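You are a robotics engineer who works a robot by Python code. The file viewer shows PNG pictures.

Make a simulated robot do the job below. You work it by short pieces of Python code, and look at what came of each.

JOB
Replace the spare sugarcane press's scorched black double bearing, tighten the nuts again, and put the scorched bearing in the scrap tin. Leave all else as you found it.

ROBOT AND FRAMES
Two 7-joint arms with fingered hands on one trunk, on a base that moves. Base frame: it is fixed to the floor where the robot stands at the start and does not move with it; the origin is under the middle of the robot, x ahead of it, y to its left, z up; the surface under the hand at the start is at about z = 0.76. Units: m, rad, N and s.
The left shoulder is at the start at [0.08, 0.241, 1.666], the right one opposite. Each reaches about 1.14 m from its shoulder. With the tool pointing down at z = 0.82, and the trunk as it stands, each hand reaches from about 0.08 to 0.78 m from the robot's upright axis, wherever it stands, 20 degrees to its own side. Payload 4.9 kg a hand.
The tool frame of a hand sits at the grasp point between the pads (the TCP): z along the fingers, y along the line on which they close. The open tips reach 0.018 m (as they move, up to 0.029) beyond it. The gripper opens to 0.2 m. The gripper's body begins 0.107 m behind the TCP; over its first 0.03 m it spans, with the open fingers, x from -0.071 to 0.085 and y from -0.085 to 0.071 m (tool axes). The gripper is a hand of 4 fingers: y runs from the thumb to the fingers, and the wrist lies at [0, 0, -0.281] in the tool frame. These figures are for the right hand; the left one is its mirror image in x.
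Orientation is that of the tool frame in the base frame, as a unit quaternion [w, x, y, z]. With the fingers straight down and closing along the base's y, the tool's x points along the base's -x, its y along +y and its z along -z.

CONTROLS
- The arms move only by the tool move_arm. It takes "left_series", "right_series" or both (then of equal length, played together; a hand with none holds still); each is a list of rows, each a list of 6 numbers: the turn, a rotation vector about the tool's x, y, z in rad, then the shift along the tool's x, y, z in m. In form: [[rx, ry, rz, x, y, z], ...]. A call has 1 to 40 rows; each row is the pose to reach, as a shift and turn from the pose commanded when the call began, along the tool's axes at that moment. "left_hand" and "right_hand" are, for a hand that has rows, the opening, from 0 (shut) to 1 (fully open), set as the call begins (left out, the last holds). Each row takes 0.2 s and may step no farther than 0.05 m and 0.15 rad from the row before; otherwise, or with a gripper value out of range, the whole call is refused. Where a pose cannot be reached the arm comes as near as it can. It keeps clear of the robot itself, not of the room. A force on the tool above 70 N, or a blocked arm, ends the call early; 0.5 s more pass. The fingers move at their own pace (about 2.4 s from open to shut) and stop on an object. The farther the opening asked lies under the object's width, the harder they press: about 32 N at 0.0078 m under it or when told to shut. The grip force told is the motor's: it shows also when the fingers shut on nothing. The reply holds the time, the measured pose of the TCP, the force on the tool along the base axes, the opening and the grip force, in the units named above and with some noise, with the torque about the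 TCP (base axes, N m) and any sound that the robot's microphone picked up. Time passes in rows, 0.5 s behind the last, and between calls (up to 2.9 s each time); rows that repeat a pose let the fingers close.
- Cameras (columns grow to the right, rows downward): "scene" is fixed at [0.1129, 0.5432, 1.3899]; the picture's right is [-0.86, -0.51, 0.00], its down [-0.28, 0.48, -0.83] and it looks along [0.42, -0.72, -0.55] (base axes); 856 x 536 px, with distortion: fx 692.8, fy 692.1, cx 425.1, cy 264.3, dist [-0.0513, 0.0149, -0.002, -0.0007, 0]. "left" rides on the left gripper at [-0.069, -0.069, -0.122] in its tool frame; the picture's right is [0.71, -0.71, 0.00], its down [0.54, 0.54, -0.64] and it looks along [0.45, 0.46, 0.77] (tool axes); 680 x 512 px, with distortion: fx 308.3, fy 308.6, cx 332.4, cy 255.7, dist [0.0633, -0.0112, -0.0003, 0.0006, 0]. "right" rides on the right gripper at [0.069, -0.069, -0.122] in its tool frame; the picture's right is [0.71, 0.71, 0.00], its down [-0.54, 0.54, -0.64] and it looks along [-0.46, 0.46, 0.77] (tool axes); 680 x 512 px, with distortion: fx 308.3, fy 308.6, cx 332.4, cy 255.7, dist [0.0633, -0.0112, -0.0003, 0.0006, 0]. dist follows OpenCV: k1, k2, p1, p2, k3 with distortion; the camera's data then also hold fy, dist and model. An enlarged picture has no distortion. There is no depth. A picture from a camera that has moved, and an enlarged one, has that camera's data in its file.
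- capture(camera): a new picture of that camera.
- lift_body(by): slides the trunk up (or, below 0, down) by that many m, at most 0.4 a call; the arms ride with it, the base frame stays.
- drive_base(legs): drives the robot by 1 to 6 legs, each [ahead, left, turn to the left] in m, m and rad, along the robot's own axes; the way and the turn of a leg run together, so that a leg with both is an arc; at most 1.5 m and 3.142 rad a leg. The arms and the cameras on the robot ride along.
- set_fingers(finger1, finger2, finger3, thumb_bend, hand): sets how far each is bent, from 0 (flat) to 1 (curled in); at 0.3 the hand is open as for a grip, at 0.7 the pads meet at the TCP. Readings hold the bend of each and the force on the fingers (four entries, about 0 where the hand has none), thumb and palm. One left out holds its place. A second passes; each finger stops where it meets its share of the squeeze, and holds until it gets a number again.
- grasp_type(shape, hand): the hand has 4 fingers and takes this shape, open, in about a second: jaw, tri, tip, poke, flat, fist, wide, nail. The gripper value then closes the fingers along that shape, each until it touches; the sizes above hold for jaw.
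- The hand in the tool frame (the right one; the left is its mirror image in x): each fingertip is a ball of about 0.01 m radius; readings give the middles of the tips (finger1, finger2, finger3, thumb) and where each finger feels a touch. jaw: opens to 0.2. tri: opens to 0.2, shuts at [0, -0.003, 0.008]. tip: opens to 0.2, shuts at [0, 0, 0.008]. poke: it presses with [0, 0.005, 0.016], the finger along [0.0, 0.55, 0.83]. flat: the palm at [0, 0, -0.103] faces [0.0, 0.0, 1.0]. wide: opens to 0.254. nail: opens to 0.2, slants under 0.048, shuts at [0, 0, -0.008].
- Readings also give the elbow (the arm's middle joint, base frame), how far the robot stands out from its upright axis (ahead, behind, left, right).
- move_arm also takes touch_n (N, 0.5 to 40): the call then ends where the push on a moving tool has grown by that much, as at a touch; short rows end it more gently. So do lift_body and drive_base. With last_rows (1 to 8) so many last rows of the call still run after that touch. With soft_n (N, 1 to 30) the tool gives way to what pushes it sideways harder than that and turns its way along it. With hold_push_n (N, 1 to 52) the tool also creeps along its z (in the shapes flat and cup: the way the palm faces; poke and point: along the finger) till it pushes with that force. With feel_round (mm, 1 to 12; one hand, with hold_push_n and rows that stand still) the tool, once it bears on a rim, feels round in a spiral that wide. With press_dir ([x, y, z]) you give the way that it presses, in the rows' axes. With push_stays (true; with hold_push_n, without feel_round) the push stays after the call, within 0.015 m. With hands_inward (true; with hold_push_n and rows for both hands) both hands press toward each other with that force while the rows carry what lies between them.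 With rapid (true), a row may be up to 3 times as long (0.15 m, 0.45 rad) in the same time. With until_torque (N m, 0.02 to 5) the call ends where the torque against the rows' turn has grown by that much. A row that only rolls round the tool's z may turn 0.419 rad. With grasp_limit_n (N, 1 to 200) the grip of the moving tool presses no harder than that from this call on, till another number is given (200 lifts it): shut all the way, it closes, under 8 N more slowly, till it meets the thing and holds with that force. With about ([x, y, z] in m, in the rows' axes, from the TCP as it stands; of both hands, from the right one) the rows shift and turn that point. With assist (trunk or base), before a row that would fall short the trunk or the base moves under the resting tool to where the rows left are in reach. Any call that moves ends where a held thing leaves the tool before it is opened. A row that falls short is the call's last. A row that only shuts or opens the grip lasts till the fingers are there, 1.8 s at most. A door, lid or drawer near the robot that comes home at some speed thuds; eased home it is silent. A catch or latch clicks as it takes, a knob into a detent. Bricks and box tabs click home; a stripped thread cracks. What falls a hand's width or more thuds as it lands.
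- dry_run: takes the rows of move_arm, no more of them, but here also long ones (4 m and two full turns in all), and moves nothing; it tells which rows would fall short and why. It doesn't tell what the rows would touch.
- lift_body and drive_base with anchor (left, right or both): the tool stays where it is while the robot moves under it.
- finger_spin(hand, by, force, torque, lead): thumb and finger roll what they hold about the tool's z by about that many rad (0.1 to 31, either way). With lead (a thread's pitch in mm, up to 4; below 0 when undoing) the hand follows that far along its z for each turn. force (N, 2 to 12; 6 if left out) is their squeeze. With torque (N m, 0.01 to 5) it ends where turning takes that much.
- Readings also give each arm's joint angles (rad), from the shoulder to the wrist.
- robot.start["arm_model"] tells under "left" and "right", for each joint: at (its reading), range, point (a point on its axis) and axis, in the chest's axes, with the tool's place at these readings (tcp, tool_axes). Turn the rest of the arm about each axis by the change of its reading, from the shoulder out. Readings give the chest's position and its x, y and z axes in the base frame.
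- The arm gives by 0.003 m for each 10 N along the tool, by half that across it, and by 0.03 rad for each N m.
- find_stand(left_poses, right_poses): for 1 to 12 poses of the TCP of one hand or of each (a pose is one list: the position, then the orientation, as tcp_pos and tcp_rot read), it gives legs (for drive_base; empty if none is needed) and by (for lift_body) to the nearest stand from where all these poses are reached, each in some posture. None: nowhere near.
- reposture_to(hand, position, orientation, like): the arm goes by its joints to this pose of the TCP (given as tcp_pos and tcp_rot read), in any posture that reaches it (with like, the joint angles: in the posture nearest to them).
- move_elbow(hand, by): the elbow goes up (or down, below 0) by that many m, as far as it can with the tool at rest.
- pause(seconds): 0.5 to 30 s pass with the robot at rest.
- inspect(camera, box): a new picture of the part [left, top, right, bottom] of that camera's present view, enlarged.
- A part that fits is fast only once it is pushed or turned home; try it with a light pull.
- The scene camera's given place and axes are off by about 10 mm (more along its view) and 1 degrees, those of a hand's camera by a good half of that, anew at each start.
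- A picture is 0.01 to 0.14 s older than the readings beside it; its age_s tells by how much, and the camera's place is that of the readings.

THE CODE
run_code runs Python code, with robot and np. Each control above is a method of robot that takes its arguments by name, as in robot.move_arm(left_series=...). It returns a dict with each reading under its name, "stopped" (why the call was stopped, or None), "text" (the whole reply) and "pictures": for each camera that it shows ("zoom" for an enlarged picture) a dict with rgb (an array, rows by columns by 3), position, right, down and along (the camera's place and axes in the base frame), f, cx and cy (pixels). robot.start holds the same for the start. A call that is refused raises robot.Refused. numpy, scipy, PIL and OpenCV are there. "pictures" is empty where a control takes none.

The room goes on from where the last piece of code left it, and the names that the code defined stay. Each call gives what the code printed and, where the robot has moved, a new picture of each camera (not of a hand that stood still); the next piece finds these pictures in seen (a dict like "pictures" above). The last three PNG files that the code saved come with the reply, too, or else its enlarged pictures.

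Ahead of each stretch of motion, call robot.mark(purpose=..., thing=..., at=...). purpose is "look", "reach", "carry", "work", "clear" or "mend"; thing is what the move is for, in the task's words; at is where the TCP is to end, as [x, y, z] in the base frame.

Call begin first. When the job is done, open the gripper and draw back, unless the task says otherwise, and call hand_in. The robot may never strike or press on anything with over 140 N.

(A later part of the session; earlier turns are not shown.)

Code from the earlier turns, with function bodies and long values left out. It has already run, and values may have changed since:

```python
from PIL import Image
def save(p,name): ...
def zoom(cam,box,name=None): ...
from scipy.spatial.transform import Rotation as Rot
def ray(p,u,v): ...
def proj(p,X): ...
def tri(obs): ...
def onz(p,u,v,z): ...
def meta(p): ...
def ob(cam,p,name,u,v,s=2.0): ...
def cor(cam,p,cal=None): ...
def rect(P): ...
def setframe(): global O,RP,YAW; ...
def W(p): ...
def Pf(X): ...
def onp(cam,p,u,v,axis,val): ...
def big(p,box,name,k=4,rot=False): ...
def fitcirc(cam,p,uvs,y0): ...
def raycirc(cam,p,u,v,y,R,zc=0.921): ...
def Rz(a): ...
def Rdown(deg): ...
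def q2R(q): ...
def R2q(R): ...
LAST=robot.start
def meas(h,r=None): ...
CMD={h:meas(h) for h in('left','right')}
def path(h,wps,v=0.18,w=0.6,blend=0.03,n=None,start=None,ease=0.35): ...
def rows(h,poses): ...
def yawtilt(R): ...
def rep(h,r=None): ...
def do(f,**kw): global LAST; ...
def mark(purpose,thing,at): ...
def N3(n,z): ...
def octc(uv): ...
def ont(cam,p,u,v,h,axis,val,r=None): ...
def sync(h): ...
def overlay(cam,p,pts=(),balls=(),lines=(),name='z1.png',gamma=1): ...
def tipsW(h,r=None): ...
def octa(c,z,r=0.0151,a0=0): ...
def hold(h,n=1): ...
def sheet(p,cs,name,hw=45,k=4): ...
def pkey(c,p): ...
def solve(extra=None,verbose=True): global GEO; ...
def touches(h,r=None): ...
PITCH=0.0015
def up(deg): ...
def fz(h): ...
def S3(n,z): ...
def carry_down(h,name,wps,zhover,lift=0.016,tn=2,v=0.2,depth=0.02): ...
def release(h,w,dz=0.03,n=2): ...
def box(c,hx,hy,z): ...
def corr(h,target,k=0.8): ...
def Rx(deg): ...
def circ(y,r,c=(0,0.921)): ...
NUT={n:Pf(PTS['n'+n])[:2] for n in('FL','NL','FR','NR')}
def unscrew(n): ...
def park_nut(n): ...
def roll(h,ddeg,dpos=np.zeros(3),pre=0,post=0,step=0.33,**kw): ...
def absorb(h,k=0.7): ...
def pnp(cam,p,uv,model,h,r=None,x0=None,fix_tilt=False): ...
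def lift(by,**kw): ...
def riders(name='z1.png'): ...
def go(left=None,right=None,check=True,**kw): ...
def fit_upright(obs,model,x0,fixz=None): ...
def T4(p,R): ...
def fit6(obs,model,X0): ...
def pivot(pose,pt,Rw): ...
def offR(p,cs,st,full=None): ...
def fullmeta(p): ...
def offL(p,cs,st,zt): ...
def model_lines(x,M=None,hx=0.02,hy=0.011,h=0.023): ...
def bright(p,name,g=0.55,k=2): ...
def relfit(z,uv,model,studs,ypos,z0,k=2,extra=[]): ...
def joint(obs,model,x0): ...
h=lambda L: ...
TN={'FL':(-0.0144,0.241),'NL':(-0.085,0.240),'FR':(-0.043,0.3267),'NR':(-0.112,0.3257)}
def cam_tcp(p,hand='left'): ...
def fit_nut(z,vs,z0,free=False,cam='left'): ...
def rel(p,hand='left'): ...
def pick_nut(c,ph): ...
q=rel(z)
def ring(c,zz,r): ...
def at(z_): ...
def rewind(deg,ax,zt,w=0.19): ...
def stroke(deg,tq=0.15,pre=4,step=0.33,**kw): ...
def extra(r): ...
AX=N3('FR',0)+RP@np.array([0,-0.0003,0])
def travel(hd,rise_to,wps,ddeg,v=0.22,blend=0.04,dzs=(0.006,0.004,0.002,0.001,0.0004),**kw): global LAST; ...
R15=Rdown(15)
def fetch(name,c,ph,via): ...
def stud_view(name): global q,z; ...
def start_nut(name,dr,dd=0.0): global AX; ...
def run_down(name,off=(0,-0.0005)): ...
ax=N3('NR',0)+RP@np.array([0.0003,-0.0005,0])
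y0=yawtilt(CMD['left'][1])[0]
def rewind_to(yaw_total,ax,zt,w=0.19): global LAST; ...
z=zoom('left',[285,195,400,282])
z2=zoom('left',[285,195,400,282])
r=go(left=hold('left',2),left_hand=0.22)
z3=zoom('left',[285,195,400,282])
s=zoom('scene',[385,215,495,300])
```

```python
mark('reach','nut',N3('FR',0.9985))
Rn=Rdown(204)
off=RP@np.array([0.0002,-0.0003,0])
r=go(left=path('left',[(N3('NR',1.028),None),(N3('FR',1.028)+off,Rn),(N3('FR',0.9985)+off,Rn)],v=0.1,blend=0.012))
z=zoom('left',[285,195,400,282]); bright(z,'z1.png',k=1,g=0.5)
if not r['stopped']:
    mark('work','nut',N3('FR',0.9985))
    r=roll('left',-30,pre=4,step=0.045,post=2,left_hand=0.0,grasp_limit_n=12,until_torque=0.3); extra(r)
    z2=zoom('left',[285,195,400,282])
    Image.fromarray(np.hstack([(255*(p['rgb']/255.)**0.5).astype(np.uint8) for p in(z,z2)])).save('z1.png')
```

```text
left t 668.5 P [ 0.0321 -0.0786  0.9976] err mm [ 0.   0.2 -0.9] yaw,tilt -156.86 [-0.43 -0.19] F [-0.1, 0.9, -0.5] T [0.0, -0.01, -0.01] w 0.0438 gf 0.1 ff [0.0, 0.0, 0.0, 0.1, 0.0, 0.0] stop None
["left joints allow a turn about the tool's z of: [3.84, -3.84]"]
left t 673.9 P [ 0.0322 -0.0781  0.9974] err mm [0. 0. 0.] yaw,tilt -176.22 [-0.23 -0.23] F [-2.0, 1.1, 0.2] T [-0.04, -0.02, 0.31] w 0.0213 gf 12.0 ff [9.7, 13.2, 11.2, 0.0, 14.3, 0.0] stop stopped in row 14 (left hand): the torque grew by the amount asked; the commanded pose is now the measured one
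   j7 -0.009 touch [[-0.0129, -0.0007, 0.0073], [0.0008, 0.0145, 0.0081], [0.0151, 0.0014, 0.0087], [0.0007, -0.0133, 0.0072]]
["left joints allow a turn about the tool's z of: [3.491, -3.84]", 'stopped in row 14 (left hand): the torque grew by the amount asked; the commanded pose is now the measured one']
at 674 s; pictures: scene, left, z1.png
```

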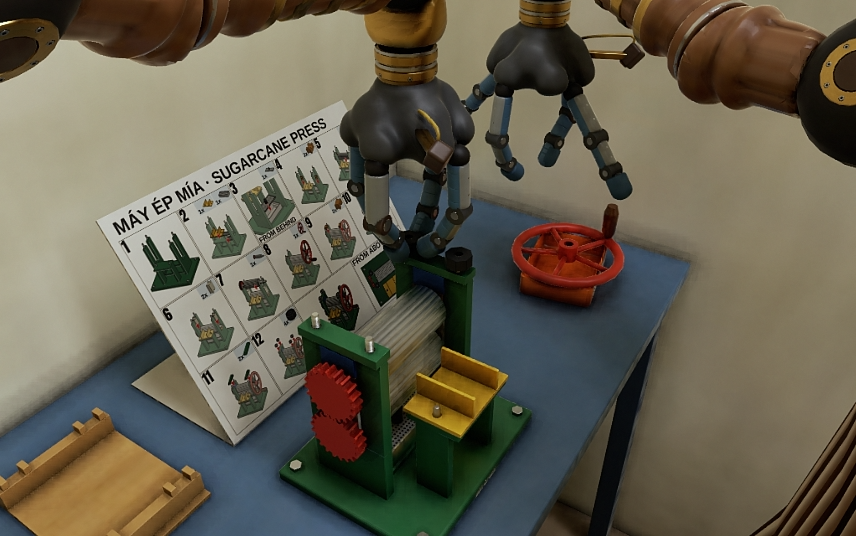

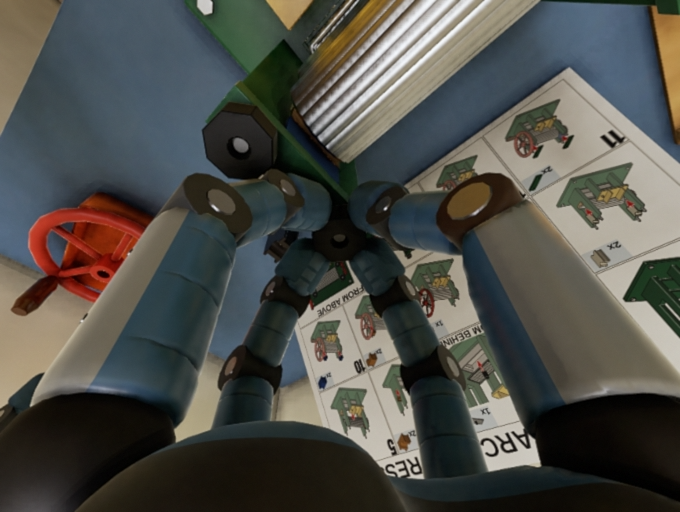

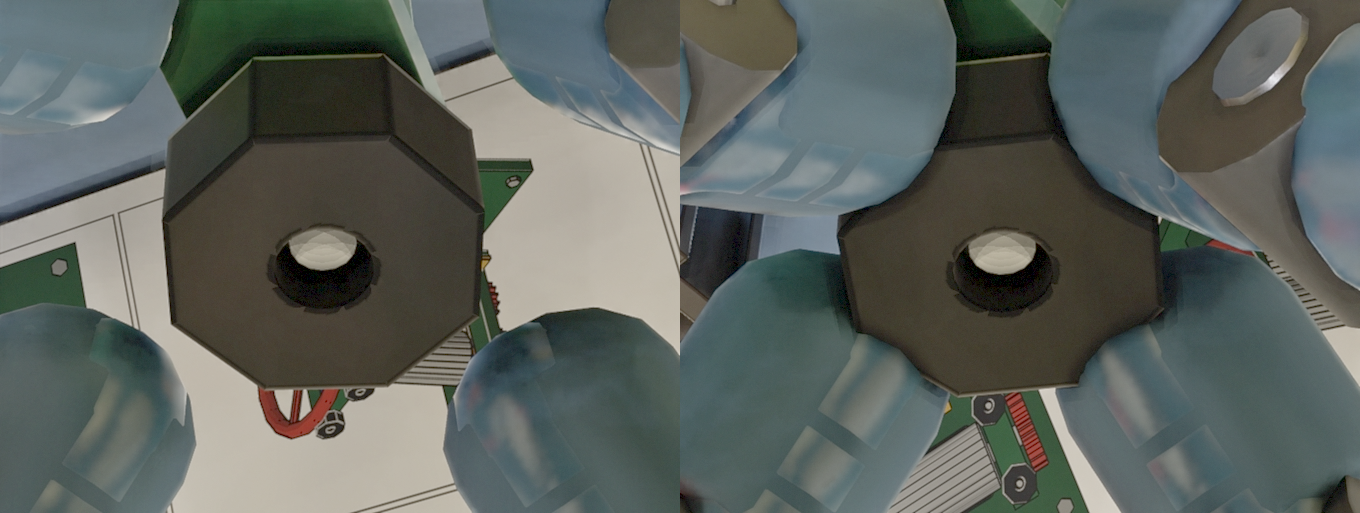

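```python
def leave(name,nxt):
    global z
    mark('clear','nut',N3(name,1.05))
    p0,Rs=CMD['left']; ya=yawtilt(Rs)[0]; tilt=Rot.from_matrix(Rs.T@Rdown(ya)).as_rotvec(); tilt[2]=0
    Ru=Rs@Rot.from_rotvec(tilt).as_matrix()
    r=go(left=[(p0,Rs),(p0+[0,0,0.001],Ru)],left_hand=0.22)
    c=TN[nxt]; mark('reach','nut',W([*c,0.780]))
    ya=yawtilt(CMD['left'][1])[0]; dd=(-ya)%360
    r=travel('left',N3(name,1.055),[W([(c[0]+NUT[name][0])/2,0.17,1.045]),W([*c,0.95]),W([*c,0.805])],dd,v=0.18,dzs=(0.001,0.0004))
    z=zoom('left',[275,165,395,275]); overlay('left',rel(z),lines=[octa(c,0.7765,a0=22.5)],name='z1.png',gamma=0.6)
leave('FR','FL')
```

```text
left t 675.8 P [ 0.0322 -0.0783  0.9983] err mm [ 0.  -0.2 -0.1] yaw,tilt -176.68 [-0.23 -0.23] F [1.6, 0.6, 0.2] T [0.01, 0.03, -0.03] w 0.0441 gf 0.1 ff [1.3, 0.0, 0.0, 0.0, 0.0, 0.0] stop None
["left joints allow a turn about the tool's z of: [3.491, -3.84]"]
left t 680.8 P [-0.0136  0.2395  0.8043] err mm [ 0.8 -1.5 -0.7] yaw,tilt -0.46 [0.   0.11] F [1.1, 0.6, 0.8] T [0.01, -0.04, 0.02] w 0.0442 gf 0.1 ff [0.0, 0.0, 0.0, 0.0, 0.0, 0.0] stop None
["left joints allow a turn about the tool's z of: [5.76, -1.047]"]
dz 0.001 rows 22 j7 2.101 elbow [0.1012, 0.5164, 1.2576]
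at 681 s; pictures: scene, left, z1.png
```

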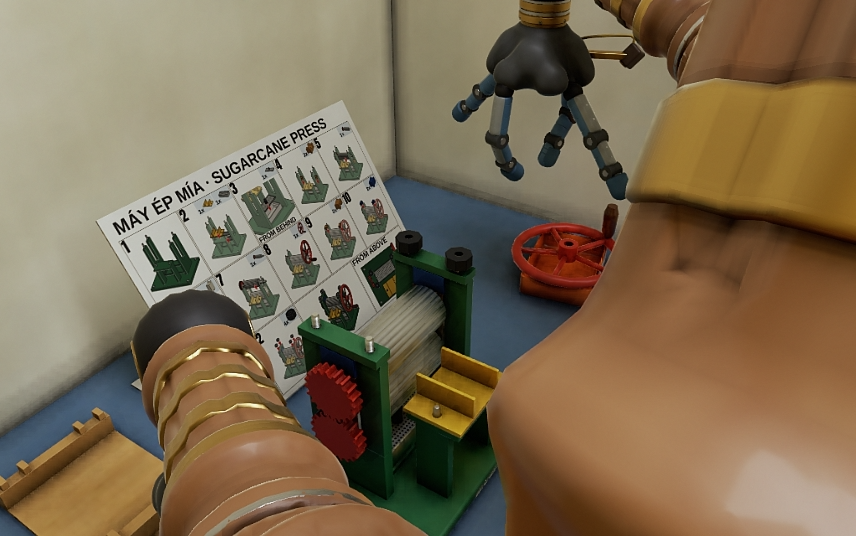

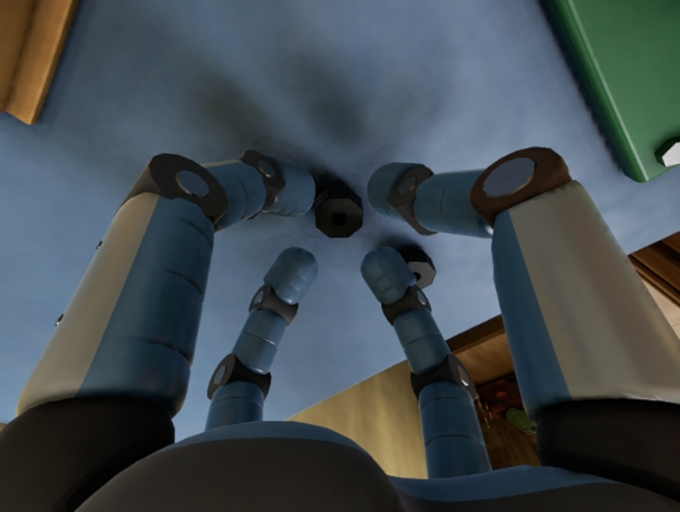

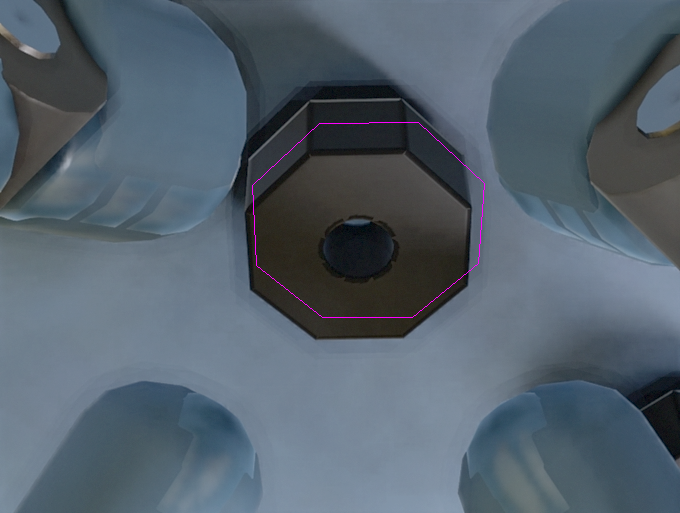

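```python
c,ph=fit_nut(rel(z),[(309,153),(407,150),(472,207),(469,285),(405,338),(316,339),(250,289),(246,211)],0.7765)
if fetch('FL',c,ph,(0.93,[0.01,0.17,1.06])): stud_view('FL')
```

```text
nut [-0.0161  0.2442  0.7765] flats at 0.7 r 0.015
left t 682.5 P [-0.014   0.2436  0.783 ] err mm [ 2.1 -0.7  3. ] yaw,tilt 0.45 [-0.11  0.  ] F [-0.9, 1.0, 0.4] T [-0.02, -0.01, -0.05] w 0.0442 gf 0.1 ff [0.0, 0.1, 0.1, 0.0, 0.1, 0.0] stop None
["left joints allow a turn about the tool's z of: [5.585, -1.047]"]
left t 684.1 P [-0.0141  0.2438  0.7826] err mm [ 2.  -0.5  2.6] yaw,tilt 0.45 [-0.11  0.  ] F [-0.4, 0.7, -0.8] T [-0.02, -0.03, 0.0] w 0.0234 gf 8.5 ff [8.3, 8.9, 8.6, 0.0, 8.9, 0.0] stop None
["left joints allow a turn about the tool's z of: [5.585, -1.047]"]
left t 688.2 P [0.0331 0.0769 1.0179] err mm [ 0.8 -1.8  1.9] yaw,tilt 14.81 [-0.13  0.1 ] F [-0.1, 0.3, -0.7] T [0.0, 0.0, 0.01] w 0.0232 gf 8.3 ff [7.3, 8.4, 7.8, 0.1, 8.9, 0.0] stop None
["left joints allow a turn about the tool's z of: [6.283, -0.698]"]
at 688 s; pictures: scene, left, z1.png
```

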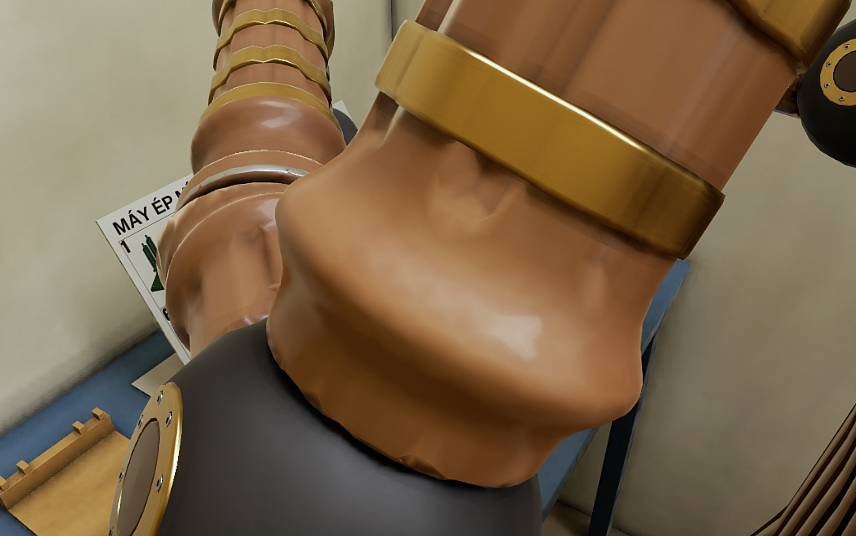

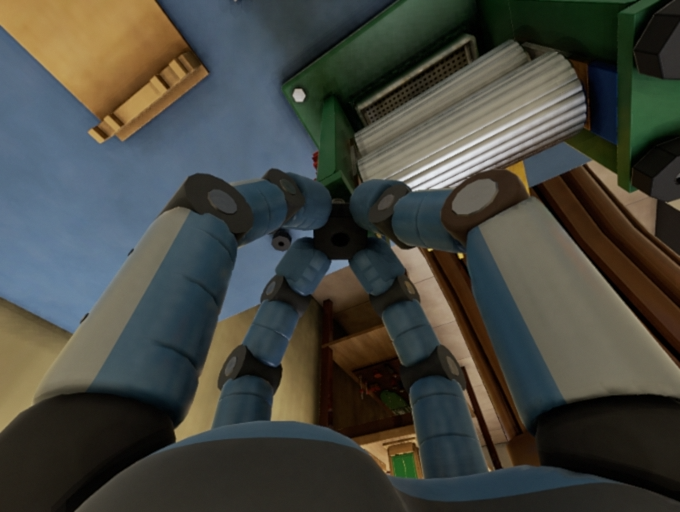

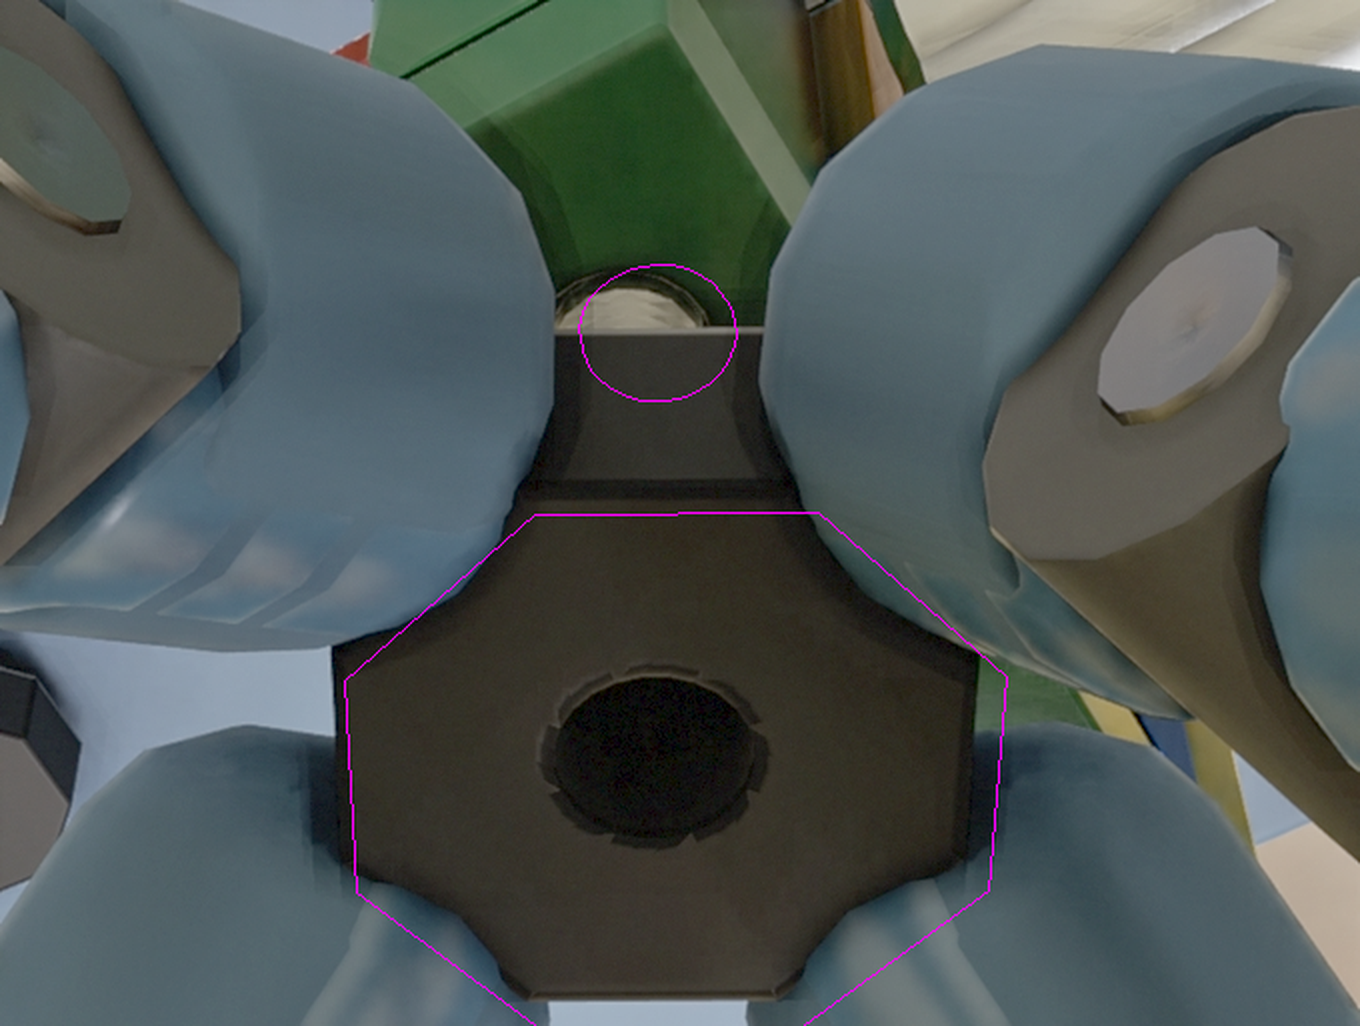

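```python
def start_nut(name,dr,dd=0.0):
    global AX
    rt=np.array(q['right']); rt[2]=0; rt/=np.linalg.norm(rt); fw=np.array(q['along']); fw[2]=0; fw/=np.linalg.norm(fw)
    AX=CMD['left'][0]+dr*rt+dd*fw
    r=go(left=path('left',[(at(1.0145),R15),(at(0.997),R15)],n=10,blend=0.002),touch_n=3)
    zt=meas('left')[0][2]
    if zt>1.007: print('not over the stud'); return False
    mark('work','nut',N3(name,0.998))
    r=roll('left',-315,hold_push_n=3,until_torque=0.2); extra(r)
    return not r['stopped']
ok=start_nut('FL',-0.0009,0.0021)
z=zoom('left',[285,195,400,282]); bright(z,'z1.png',k=1,g=0.5); print(LAST['left_elbow'])
```

```text
left t 690.4 P [0.0324 0.0782 1.0014] err mm [0. 0. 0.] yaw,tilt 14.81 [-0.13  0.1 ] F [-0.7, -1.4, 0.7] T [-0.02, 0.03, 0.0] w 0.0244 gf 9.2 ff [8.3, 8.2, 8.7, 0.0, 9.6, 0.0] stop stopped in row 9 (left hand): the force on the tool changed by as much as was asked; the commanded pose now lies on the row's line, as far along as the tool got
["left joints allow a turn about the tool's z of: [6.283, -0.698]", "stopped in row 9 (left hand): the force on the tool changed by as much as was asked; the commanded pose now lies on the row's line, as far along as the tool got"]
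left t 695.5 P [0.0325 0.0778 1.0008] err mm [0. 0. 0.] yaw,tilt 59.61 [-0.06  0.36] F [0.6, -4.0, 2.5] T [-0.01, 0.0, -0.01] w 0.0233 gf 11.9 ff [10.4, 10.7, 11.0, 0.1, 13.6, 0.0] stop None
   j7 -1.843 touch [[-0.0137, -0.001, 0.0082], [-0.0001, 0.0142, 0.0075], [0.014, -0.0004, 0.0079], [0.0006, -0.0142, 0.0085]]
["left joints allow a turn about the tool's z of: [1.047, -6.283]"]
[0.4984, 0.4034, 1.6208]
at 695 s; pictures: scene, left, z1.png
```

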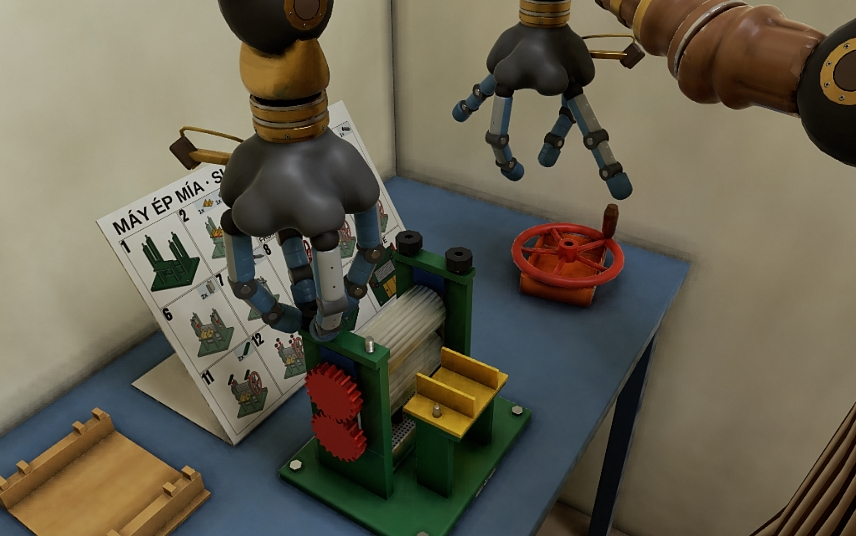

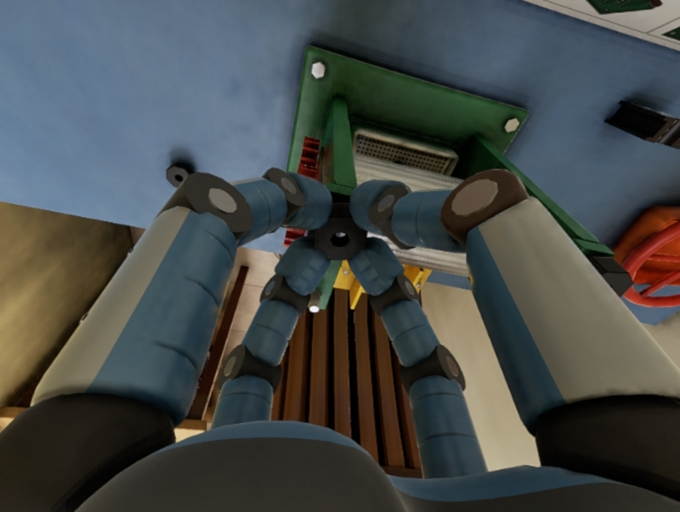

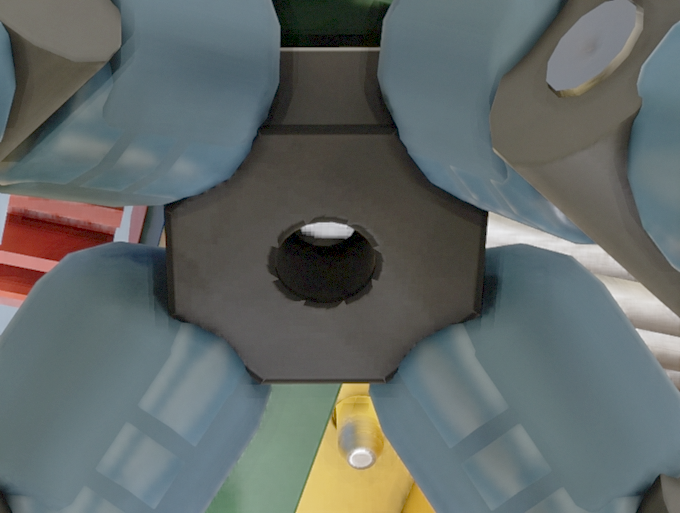

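```python
def run_down(name,off):
    ax=N3(name,0)+RP@np.array([*off,0])
    for i,zt in enumerate((1.0005,0.9998)):
        r=rewind_to(315,ax,zt) if i==0 else rewind(315,ax,zt)
        if r['stopped']: extra(r); return False
        r=stroke(-315,tq=0.15)
        if r['stopped']: extra(r); return False
    return True
ok=run_down('FL',(0.0003,-0.0013))
z=zoom('left',[285,195,400,282]); bright(z,'z1.png',k=1,g=0.5); print(LAST['left_elbow'])
```

```text
left t 701.6 P [0.033  0.0807 0.9981] err mm [ 0.6  3.3 -2.4] yaw,tilt 14.92 [ 0.07 -0.68] F [0.1, -0.9, -1.0] T [0.0, -0.02, 0.0] w 0.0386 gf 0.0 ff [0.0, 0.1, 0.1, 0.0, 0.1, 0.1] stop None
   j7 2.379 touch None
left t 707.3 P [0.032  0.0771 0.9969] err mm [-0.5 -0.2 -2.3] yaw,tilt 59.35 [-0.05 -0.16] F [1.7, -3.8, 0.1] T [-0.06, 0.02, 0.04] w 0.0235 gf 11.8 ff [10.8, 9.2, 11.2, 0.0, 13.8, 0.0] stop None
   j7 -2.005 touch [[-0.0155, 0.0001, 0.0064], [-0.0011, 0.0139, 0.0069], [0.0127, 0.0004, 0.0078], [0.0001, -0.0139, 0.0079]]
left t 712.4 P [0.0312 0.0777 0.9996] err mm [-1.3  0.4 -0.2] yaw,tilt 15.03 [ 0.27 -0.32] F [0.0, 0.0, 0.5] T [0.01, 0.02, 0.03] w 0.0389 gf 0.0 ff [0.0, 0.0, 0.0, 0.0, 0.0, 0.0] stop None
   j7 2.346 touch None
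left t 718.1 P [0.0312 0.0783 0.9961] err mm [-1.3  1.  -2.4] yaw,tilt 59.45 [-0.15 -0.21] F [0.2, -2.7, 0.6] T [-0.04, -0.01, -0.01] w 0.0245 gf 11.6 ff [10.3, 10.4, 11.2, 0.1, 11.5, 0.0] stop None
   j7 -2.014 touch [[-0.0136, -0.0012, 0.0066], [-0.0004, 0.0131, 0.0078], [0.0134, -0.0011, 0.0082], [0.0002, -0.0136, 0.0076]]
[0.4661, 0.4651, 1.5623]
at 718 s; pictures: scene, left, z1.png
```

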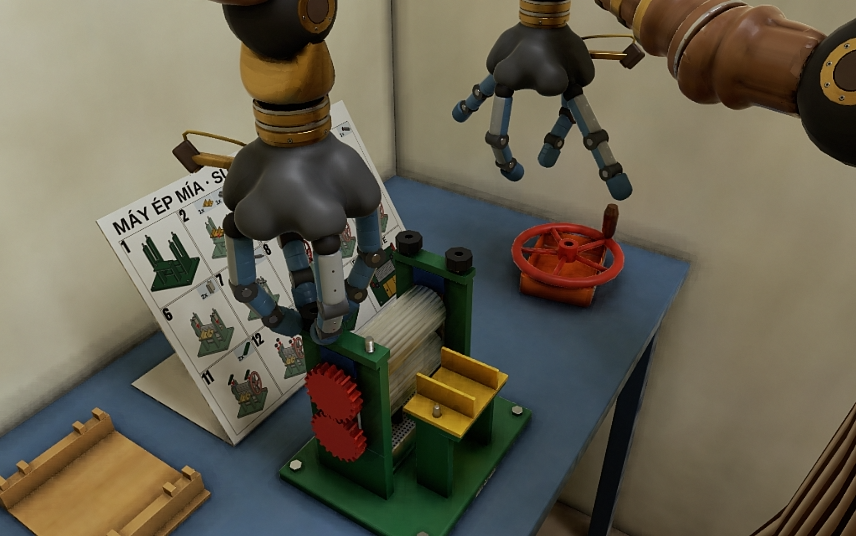

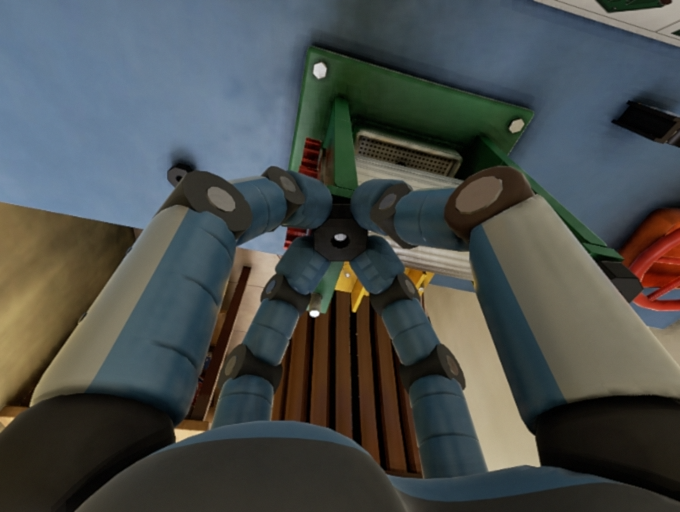

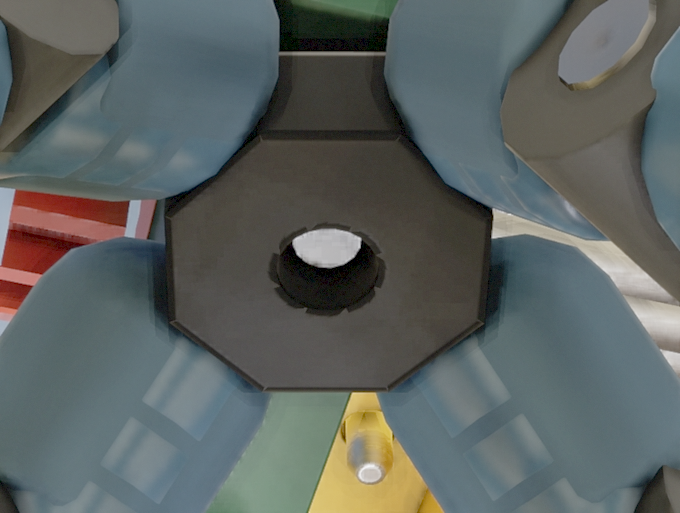

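```python
def seat(name,off,zt,fast=150,slow=85,tq=0.29):
    global LAST
    ax=N3(name,0)+RP@np.array([*off,0])
    r=rewind(315,ax,zt)
    if r['stopped']: extra(r); return r
    st=[0.15]+[0.3]*int((np.radians(fast)-0.45)/0.3)+[0.2,0.1]
    st+= [0.06]*int(np.ceil((np.radians(fast+slow)-sum(st))/0.06)); A=np.cumsum(st)
    rs=[[0.]*6]*4+[[0.,0.,float(a),0.,0.,float(PITCH*min(a,np.radians(190))/2/np.pi)] for a in A]
    rs=rs[:40]
    r=robot.move_arm(left_series=rs,left_hand=0.0,grasp_limit_n=12,until_torque=tq); LAST=r
    p0,Rs=CMD['left']
    CMD['left']=meas('left') if r['stopped'] else (p0+Rs@rs[-1][3:],Rs@Rz(rs[-1][2]))
    rep('left'); extra(r); print('turned',round((15-yawtilt(meas('left')[1])[0])%360,1),r.get('left_touch'))
    return r
r=seat('FL',(0.0003,-0.0018),1.0000)
z=zoom('left',[285,195,400,282]); bright(z,'z1.png',k=1,g=0.5)
```

```text
left t 723.0 P [0.0329 0.0794 0.9987] err mm [ 0.5  2.5 -1.3] yaw,tilt 15.15 [-0.08 -0.35] F [0.0, 0.7, 0.0] T [-0.02, 0.03, 0.0] w 0.0368 gf 0.1 ff [0.0, 0.1, 0.0, 0.1, 0.1, 0.1] stop None
   j7 2.335 touch None
left t 732.0 P [0.0323 0.0788 0.9976] err mm [0. 0. 0.] yaw,tilt 173.34 [-0.12 -0.1 ] F [3.1, -0.6, 0.6] T [0.01, -0.06, 0.31] w 0.0233 gf 12.2 ff [10.5, 13.0, 11.9, 0.0, 11.9, 0.1] stop stopped in row 31 (left hand): the torque grew by the amount asked; the commanded pose is now the measured one
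["left joints allow a turn about the tool's z of: [3.142, -4.189]", 'stopped in row 31 (left hand): the torque grew by the amount asked; the commanded pose is now the measured one']
turned 201.7 [[-0.0149, -0.001, 0.0078], [0.0005, 0.0146, 0.0083], [0.0145, 0.0, 0.0075], [0.0015, -0.0143, 0.0083]]
at 732 s; pictures: scene, left, z1.png
```

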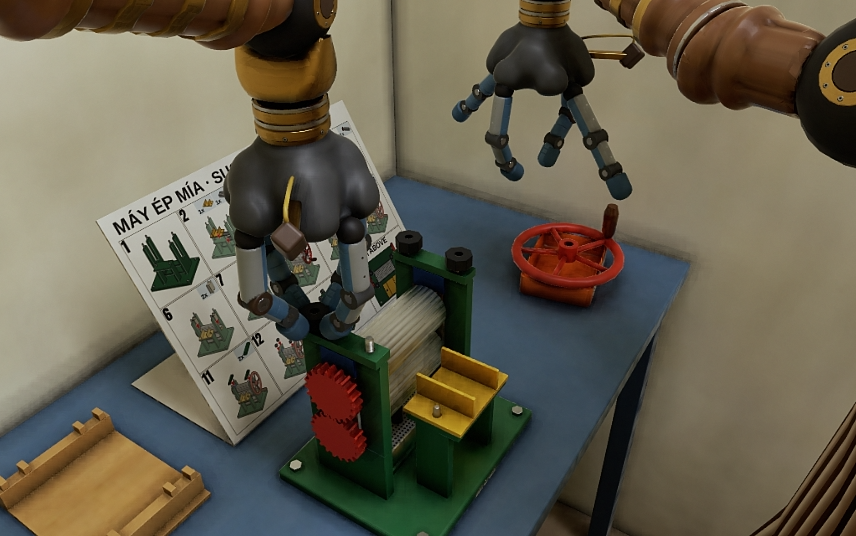

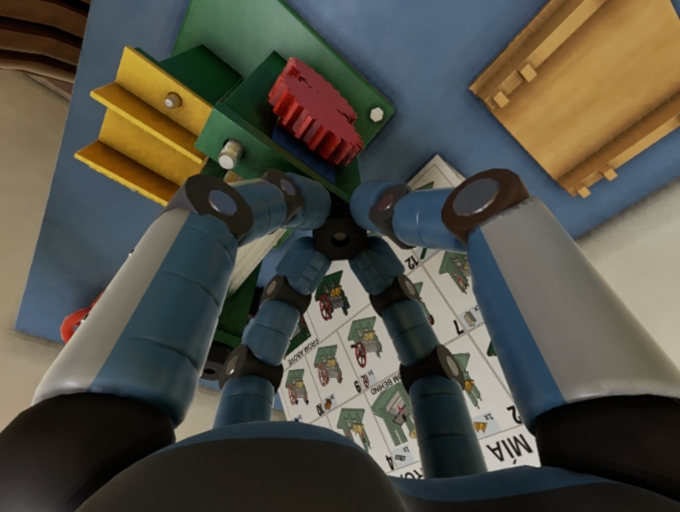

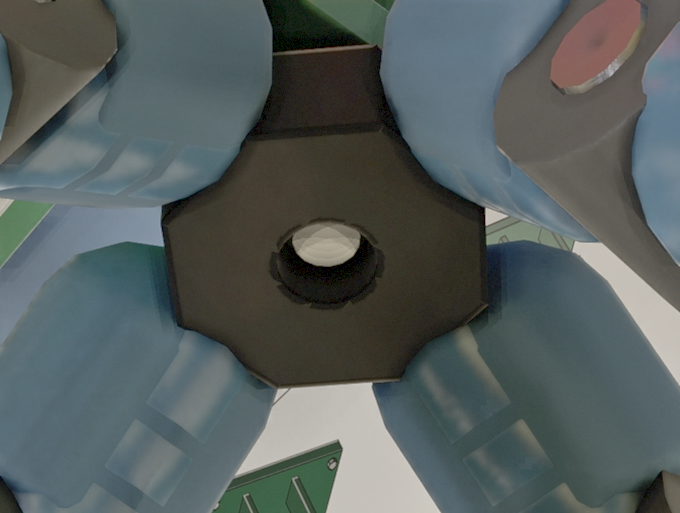

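```python
leave('FL','NL')
```

```text
left t 733.8 P [0.0327 0.0789 0.9991] err mm [0.4 0.1 0.5] yaw,tilt 172.99 [-0.12 -0.1 ] F [0.1, 0.3, -0.1] T [-0.02, 0.01, -0.02] w 0.0438 gf 0.1 ff [0.0, 0.0, 0.0, 0.0, 0.0, 0.0] stop None
["left joints allow a turn about the tool's z of: [3.142, -4.189]"]
left t 738.9 P [-0.0842  0.241   0.807 ] err mm [0.8 0.9 2. ] yaw,tilt -0.12 [-0.01 -0.23] F [0.6, 0.2, -0.3] T [-0.03, -0.02, -0.04] w 0.044 gf 0.1 ff [0.0, 0.0, 0.0, 0.0, 0.0, 0.0] stop None
["left joints allow a turn about the tool's z of: [5.585, -0.873]"]
dz 0.001 rows 21 j7 2.328 elbow [0.0951, 0.5675, 1.3025]
at 739 s; pictures: scene, left, z1.png
```

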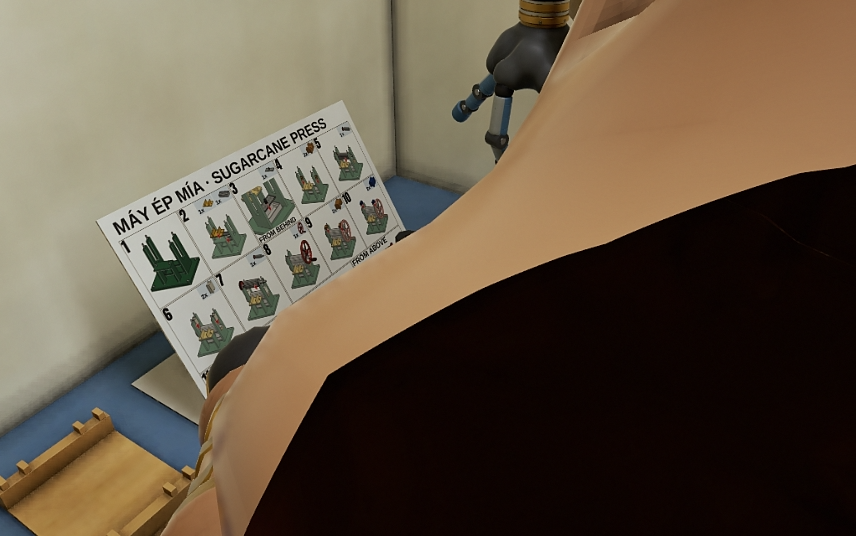

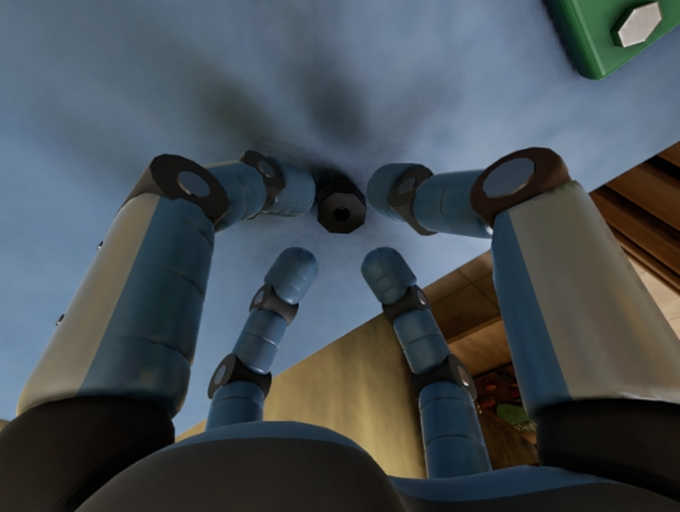

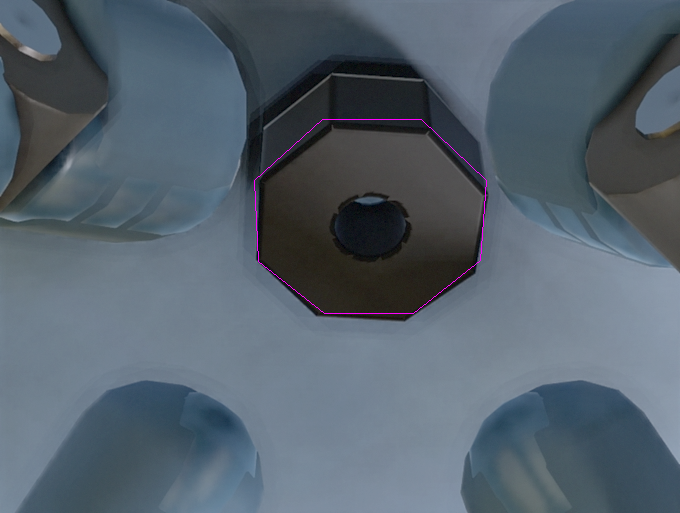

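```python
CMD['left']=(CMD['left'][0]+[0,0,0.0015],CMD['left'][1])
c,ph=fit_nut(rel(z),[(331,123),(430,129),(488,194),(476,273),(406,321),(316,316),(258,259),(260,180)],0.7765)
if fetch('NL',c,ph,(0.93,[-0.055,0.17,1.06])): stud_view('NL')
```

```text
nut [-0.0863  0.2412  0.7765] flats at -4.2 r 0.0152
left t 740.6 P [-0.085   0.2411  0.7805] err mm [ 1.3 -0.1  0.5] yaw,tilt -4.25 [ 0.11 -0.01] F [-0.1, -0.1, 0.9] T [-0.02, 0.02, -0.01] w 0.044 gf 0.1 ff [0.1, 0.0, 0.1, 0.1, 0.1, 0.0] stop None
["left joints allow a turn about the tool's z of: [5.411, -0.873]"]
left t 742.2 P [-0.0848  0.2424  0.7804] err mm [1.6 1.1 0.4] yaw,tilt -4.13 [ 0.11 -0.01] F [-0.3, 0.6, -0.1] T [0.0, -0.01, -0.01] w 0.0232 gf 12.6 ff [10.8, 11.4, 10.3, 0.0, 11.1, 0.0] stop None
["left joints allow a turn about the tool's z of: [5.411, -0.873]"]
left t 746.3 P [-0.0326  0.0777  1.016 ] err mm [-0.6 -0.8  0. ] yaw,tilt 14.81 [ 0.02 -0.23] F [-0.4, 0.4, -0.2] T [0.01, 0.0, 0.03] w 0.0231 gf 12.4 ff [11.1, 10.9, 9.5, 0.0, 10.8, 0.0] stop None
["left joints allow a turn about the tool's z of: [6.283, -0.524]"]
at 746 s; pictures: scene, left, z1.png
```

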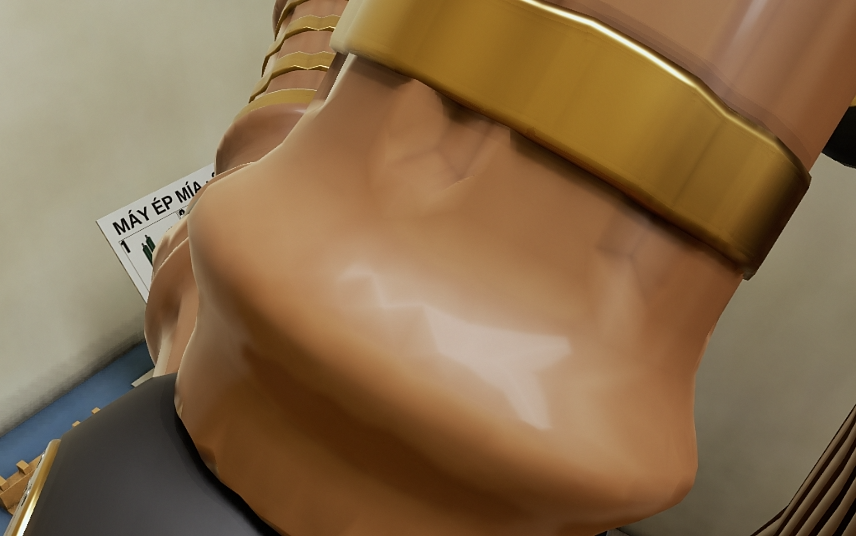

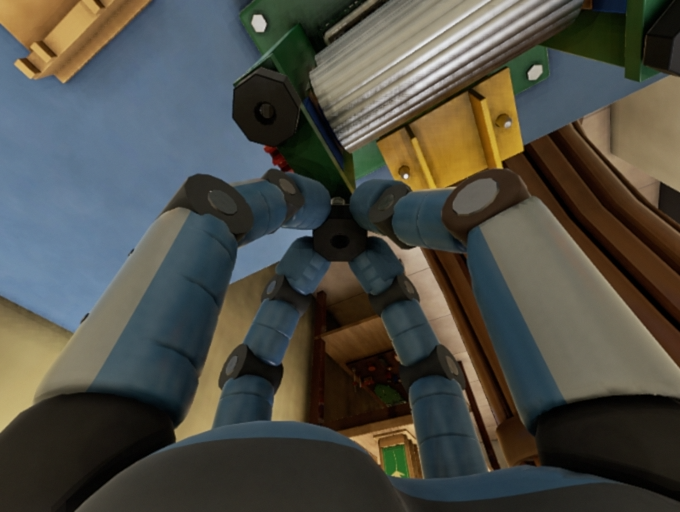

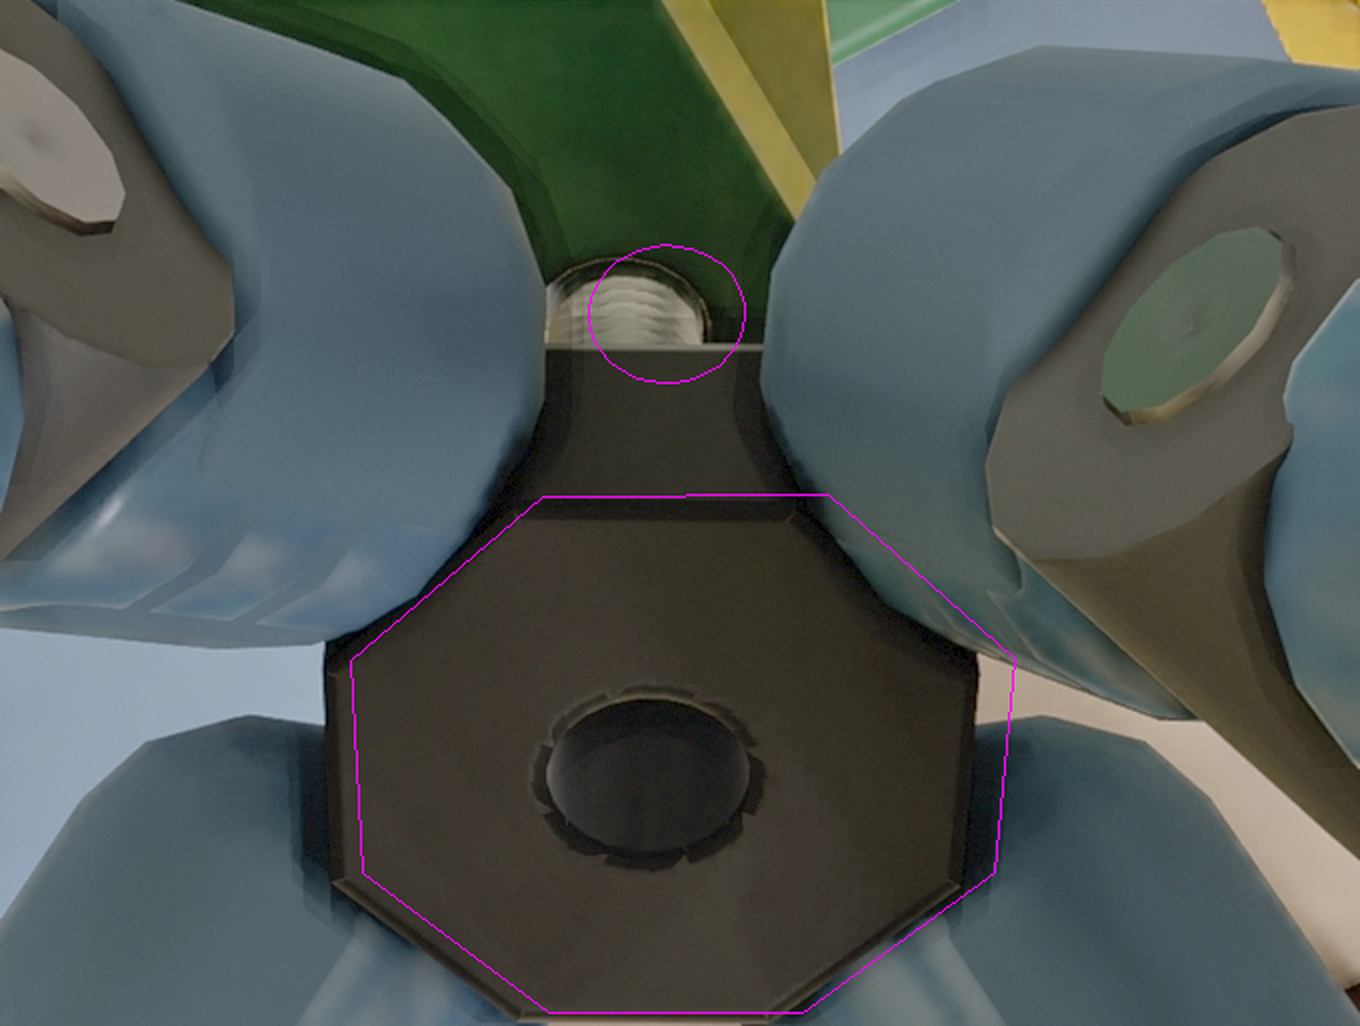

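```python
ok=start_nut('NL',-0.0009,0.0013)
z=zoom('left',[285,195,400,282]); bright(z,'z1.png',k=1,g=0.5); print(LAST['left_elbow'])
```

```text
left t 747.9 P [-0.0317  0.0802  1.0114] err mm [0. 0. 0.] yaw,tilt 14.92 [ 0.02 -0.23] F [0.3, -0.1, 0.4] T [0.05, 0.01, 0.0] w 0.023 gf 12.2 ff [11.5, 11.2, 9.8, 0.0, 11.5, 0.0] stop stopped in row 6 (left hand): the force on the tool changed by as much as was asked; the commanded pose now lies on the row's line, as far along as the tool got
["left joints allow a turn about the tool's z of: [6.283, -0.524]", "stopped in row 6 (left hand): the force on the tool changed by as much as was asked; the commanded pose now lies on the row's line, as far along as the tool got"]
not over the stud
[0.1706, 0.5077, 1.261]
at 748 s; pictures: scene, left, z1.png
```

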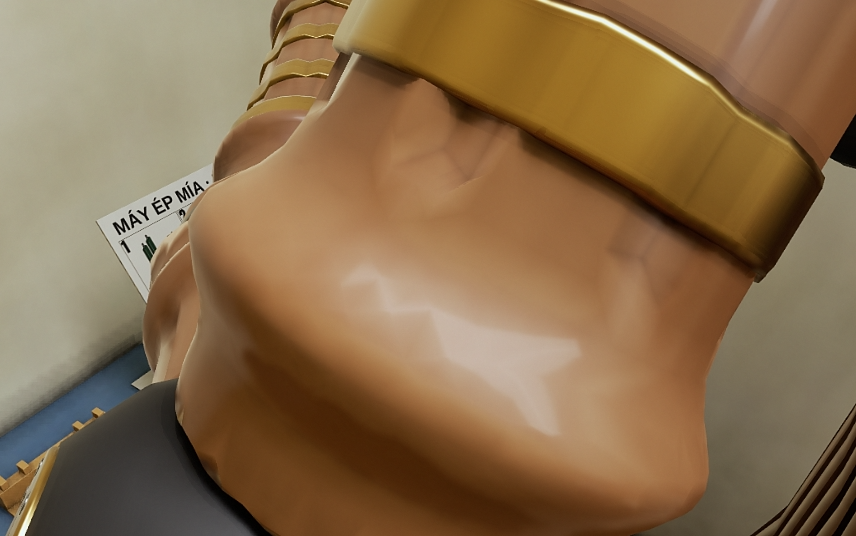

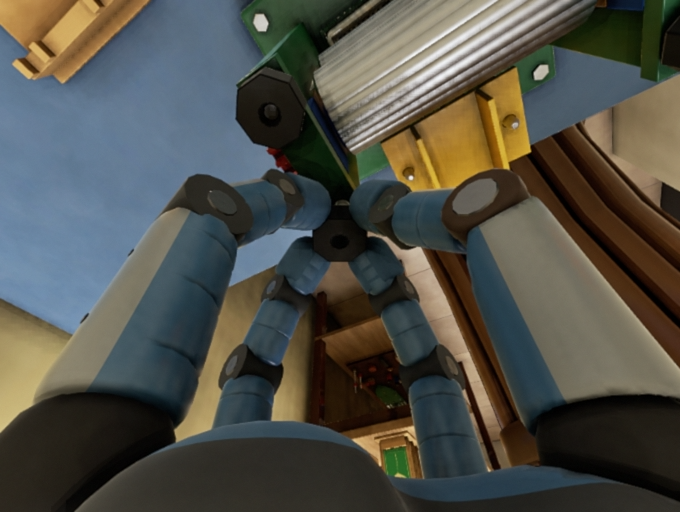

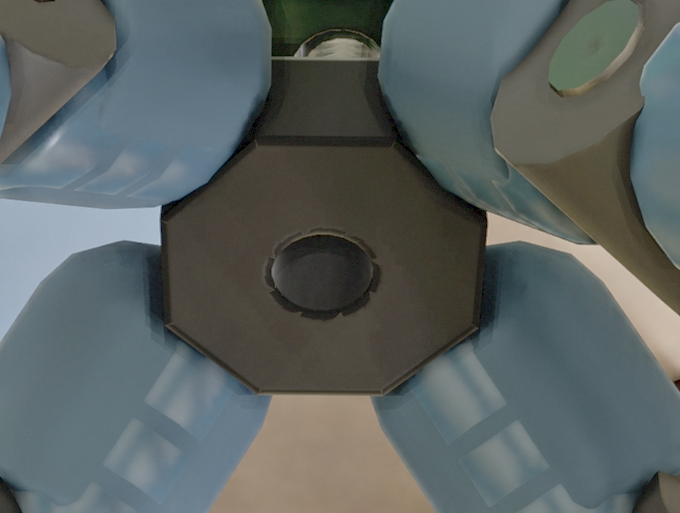

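```python
stud_view('NL')
```

```text
at 748 s; pictures: z1.png
```

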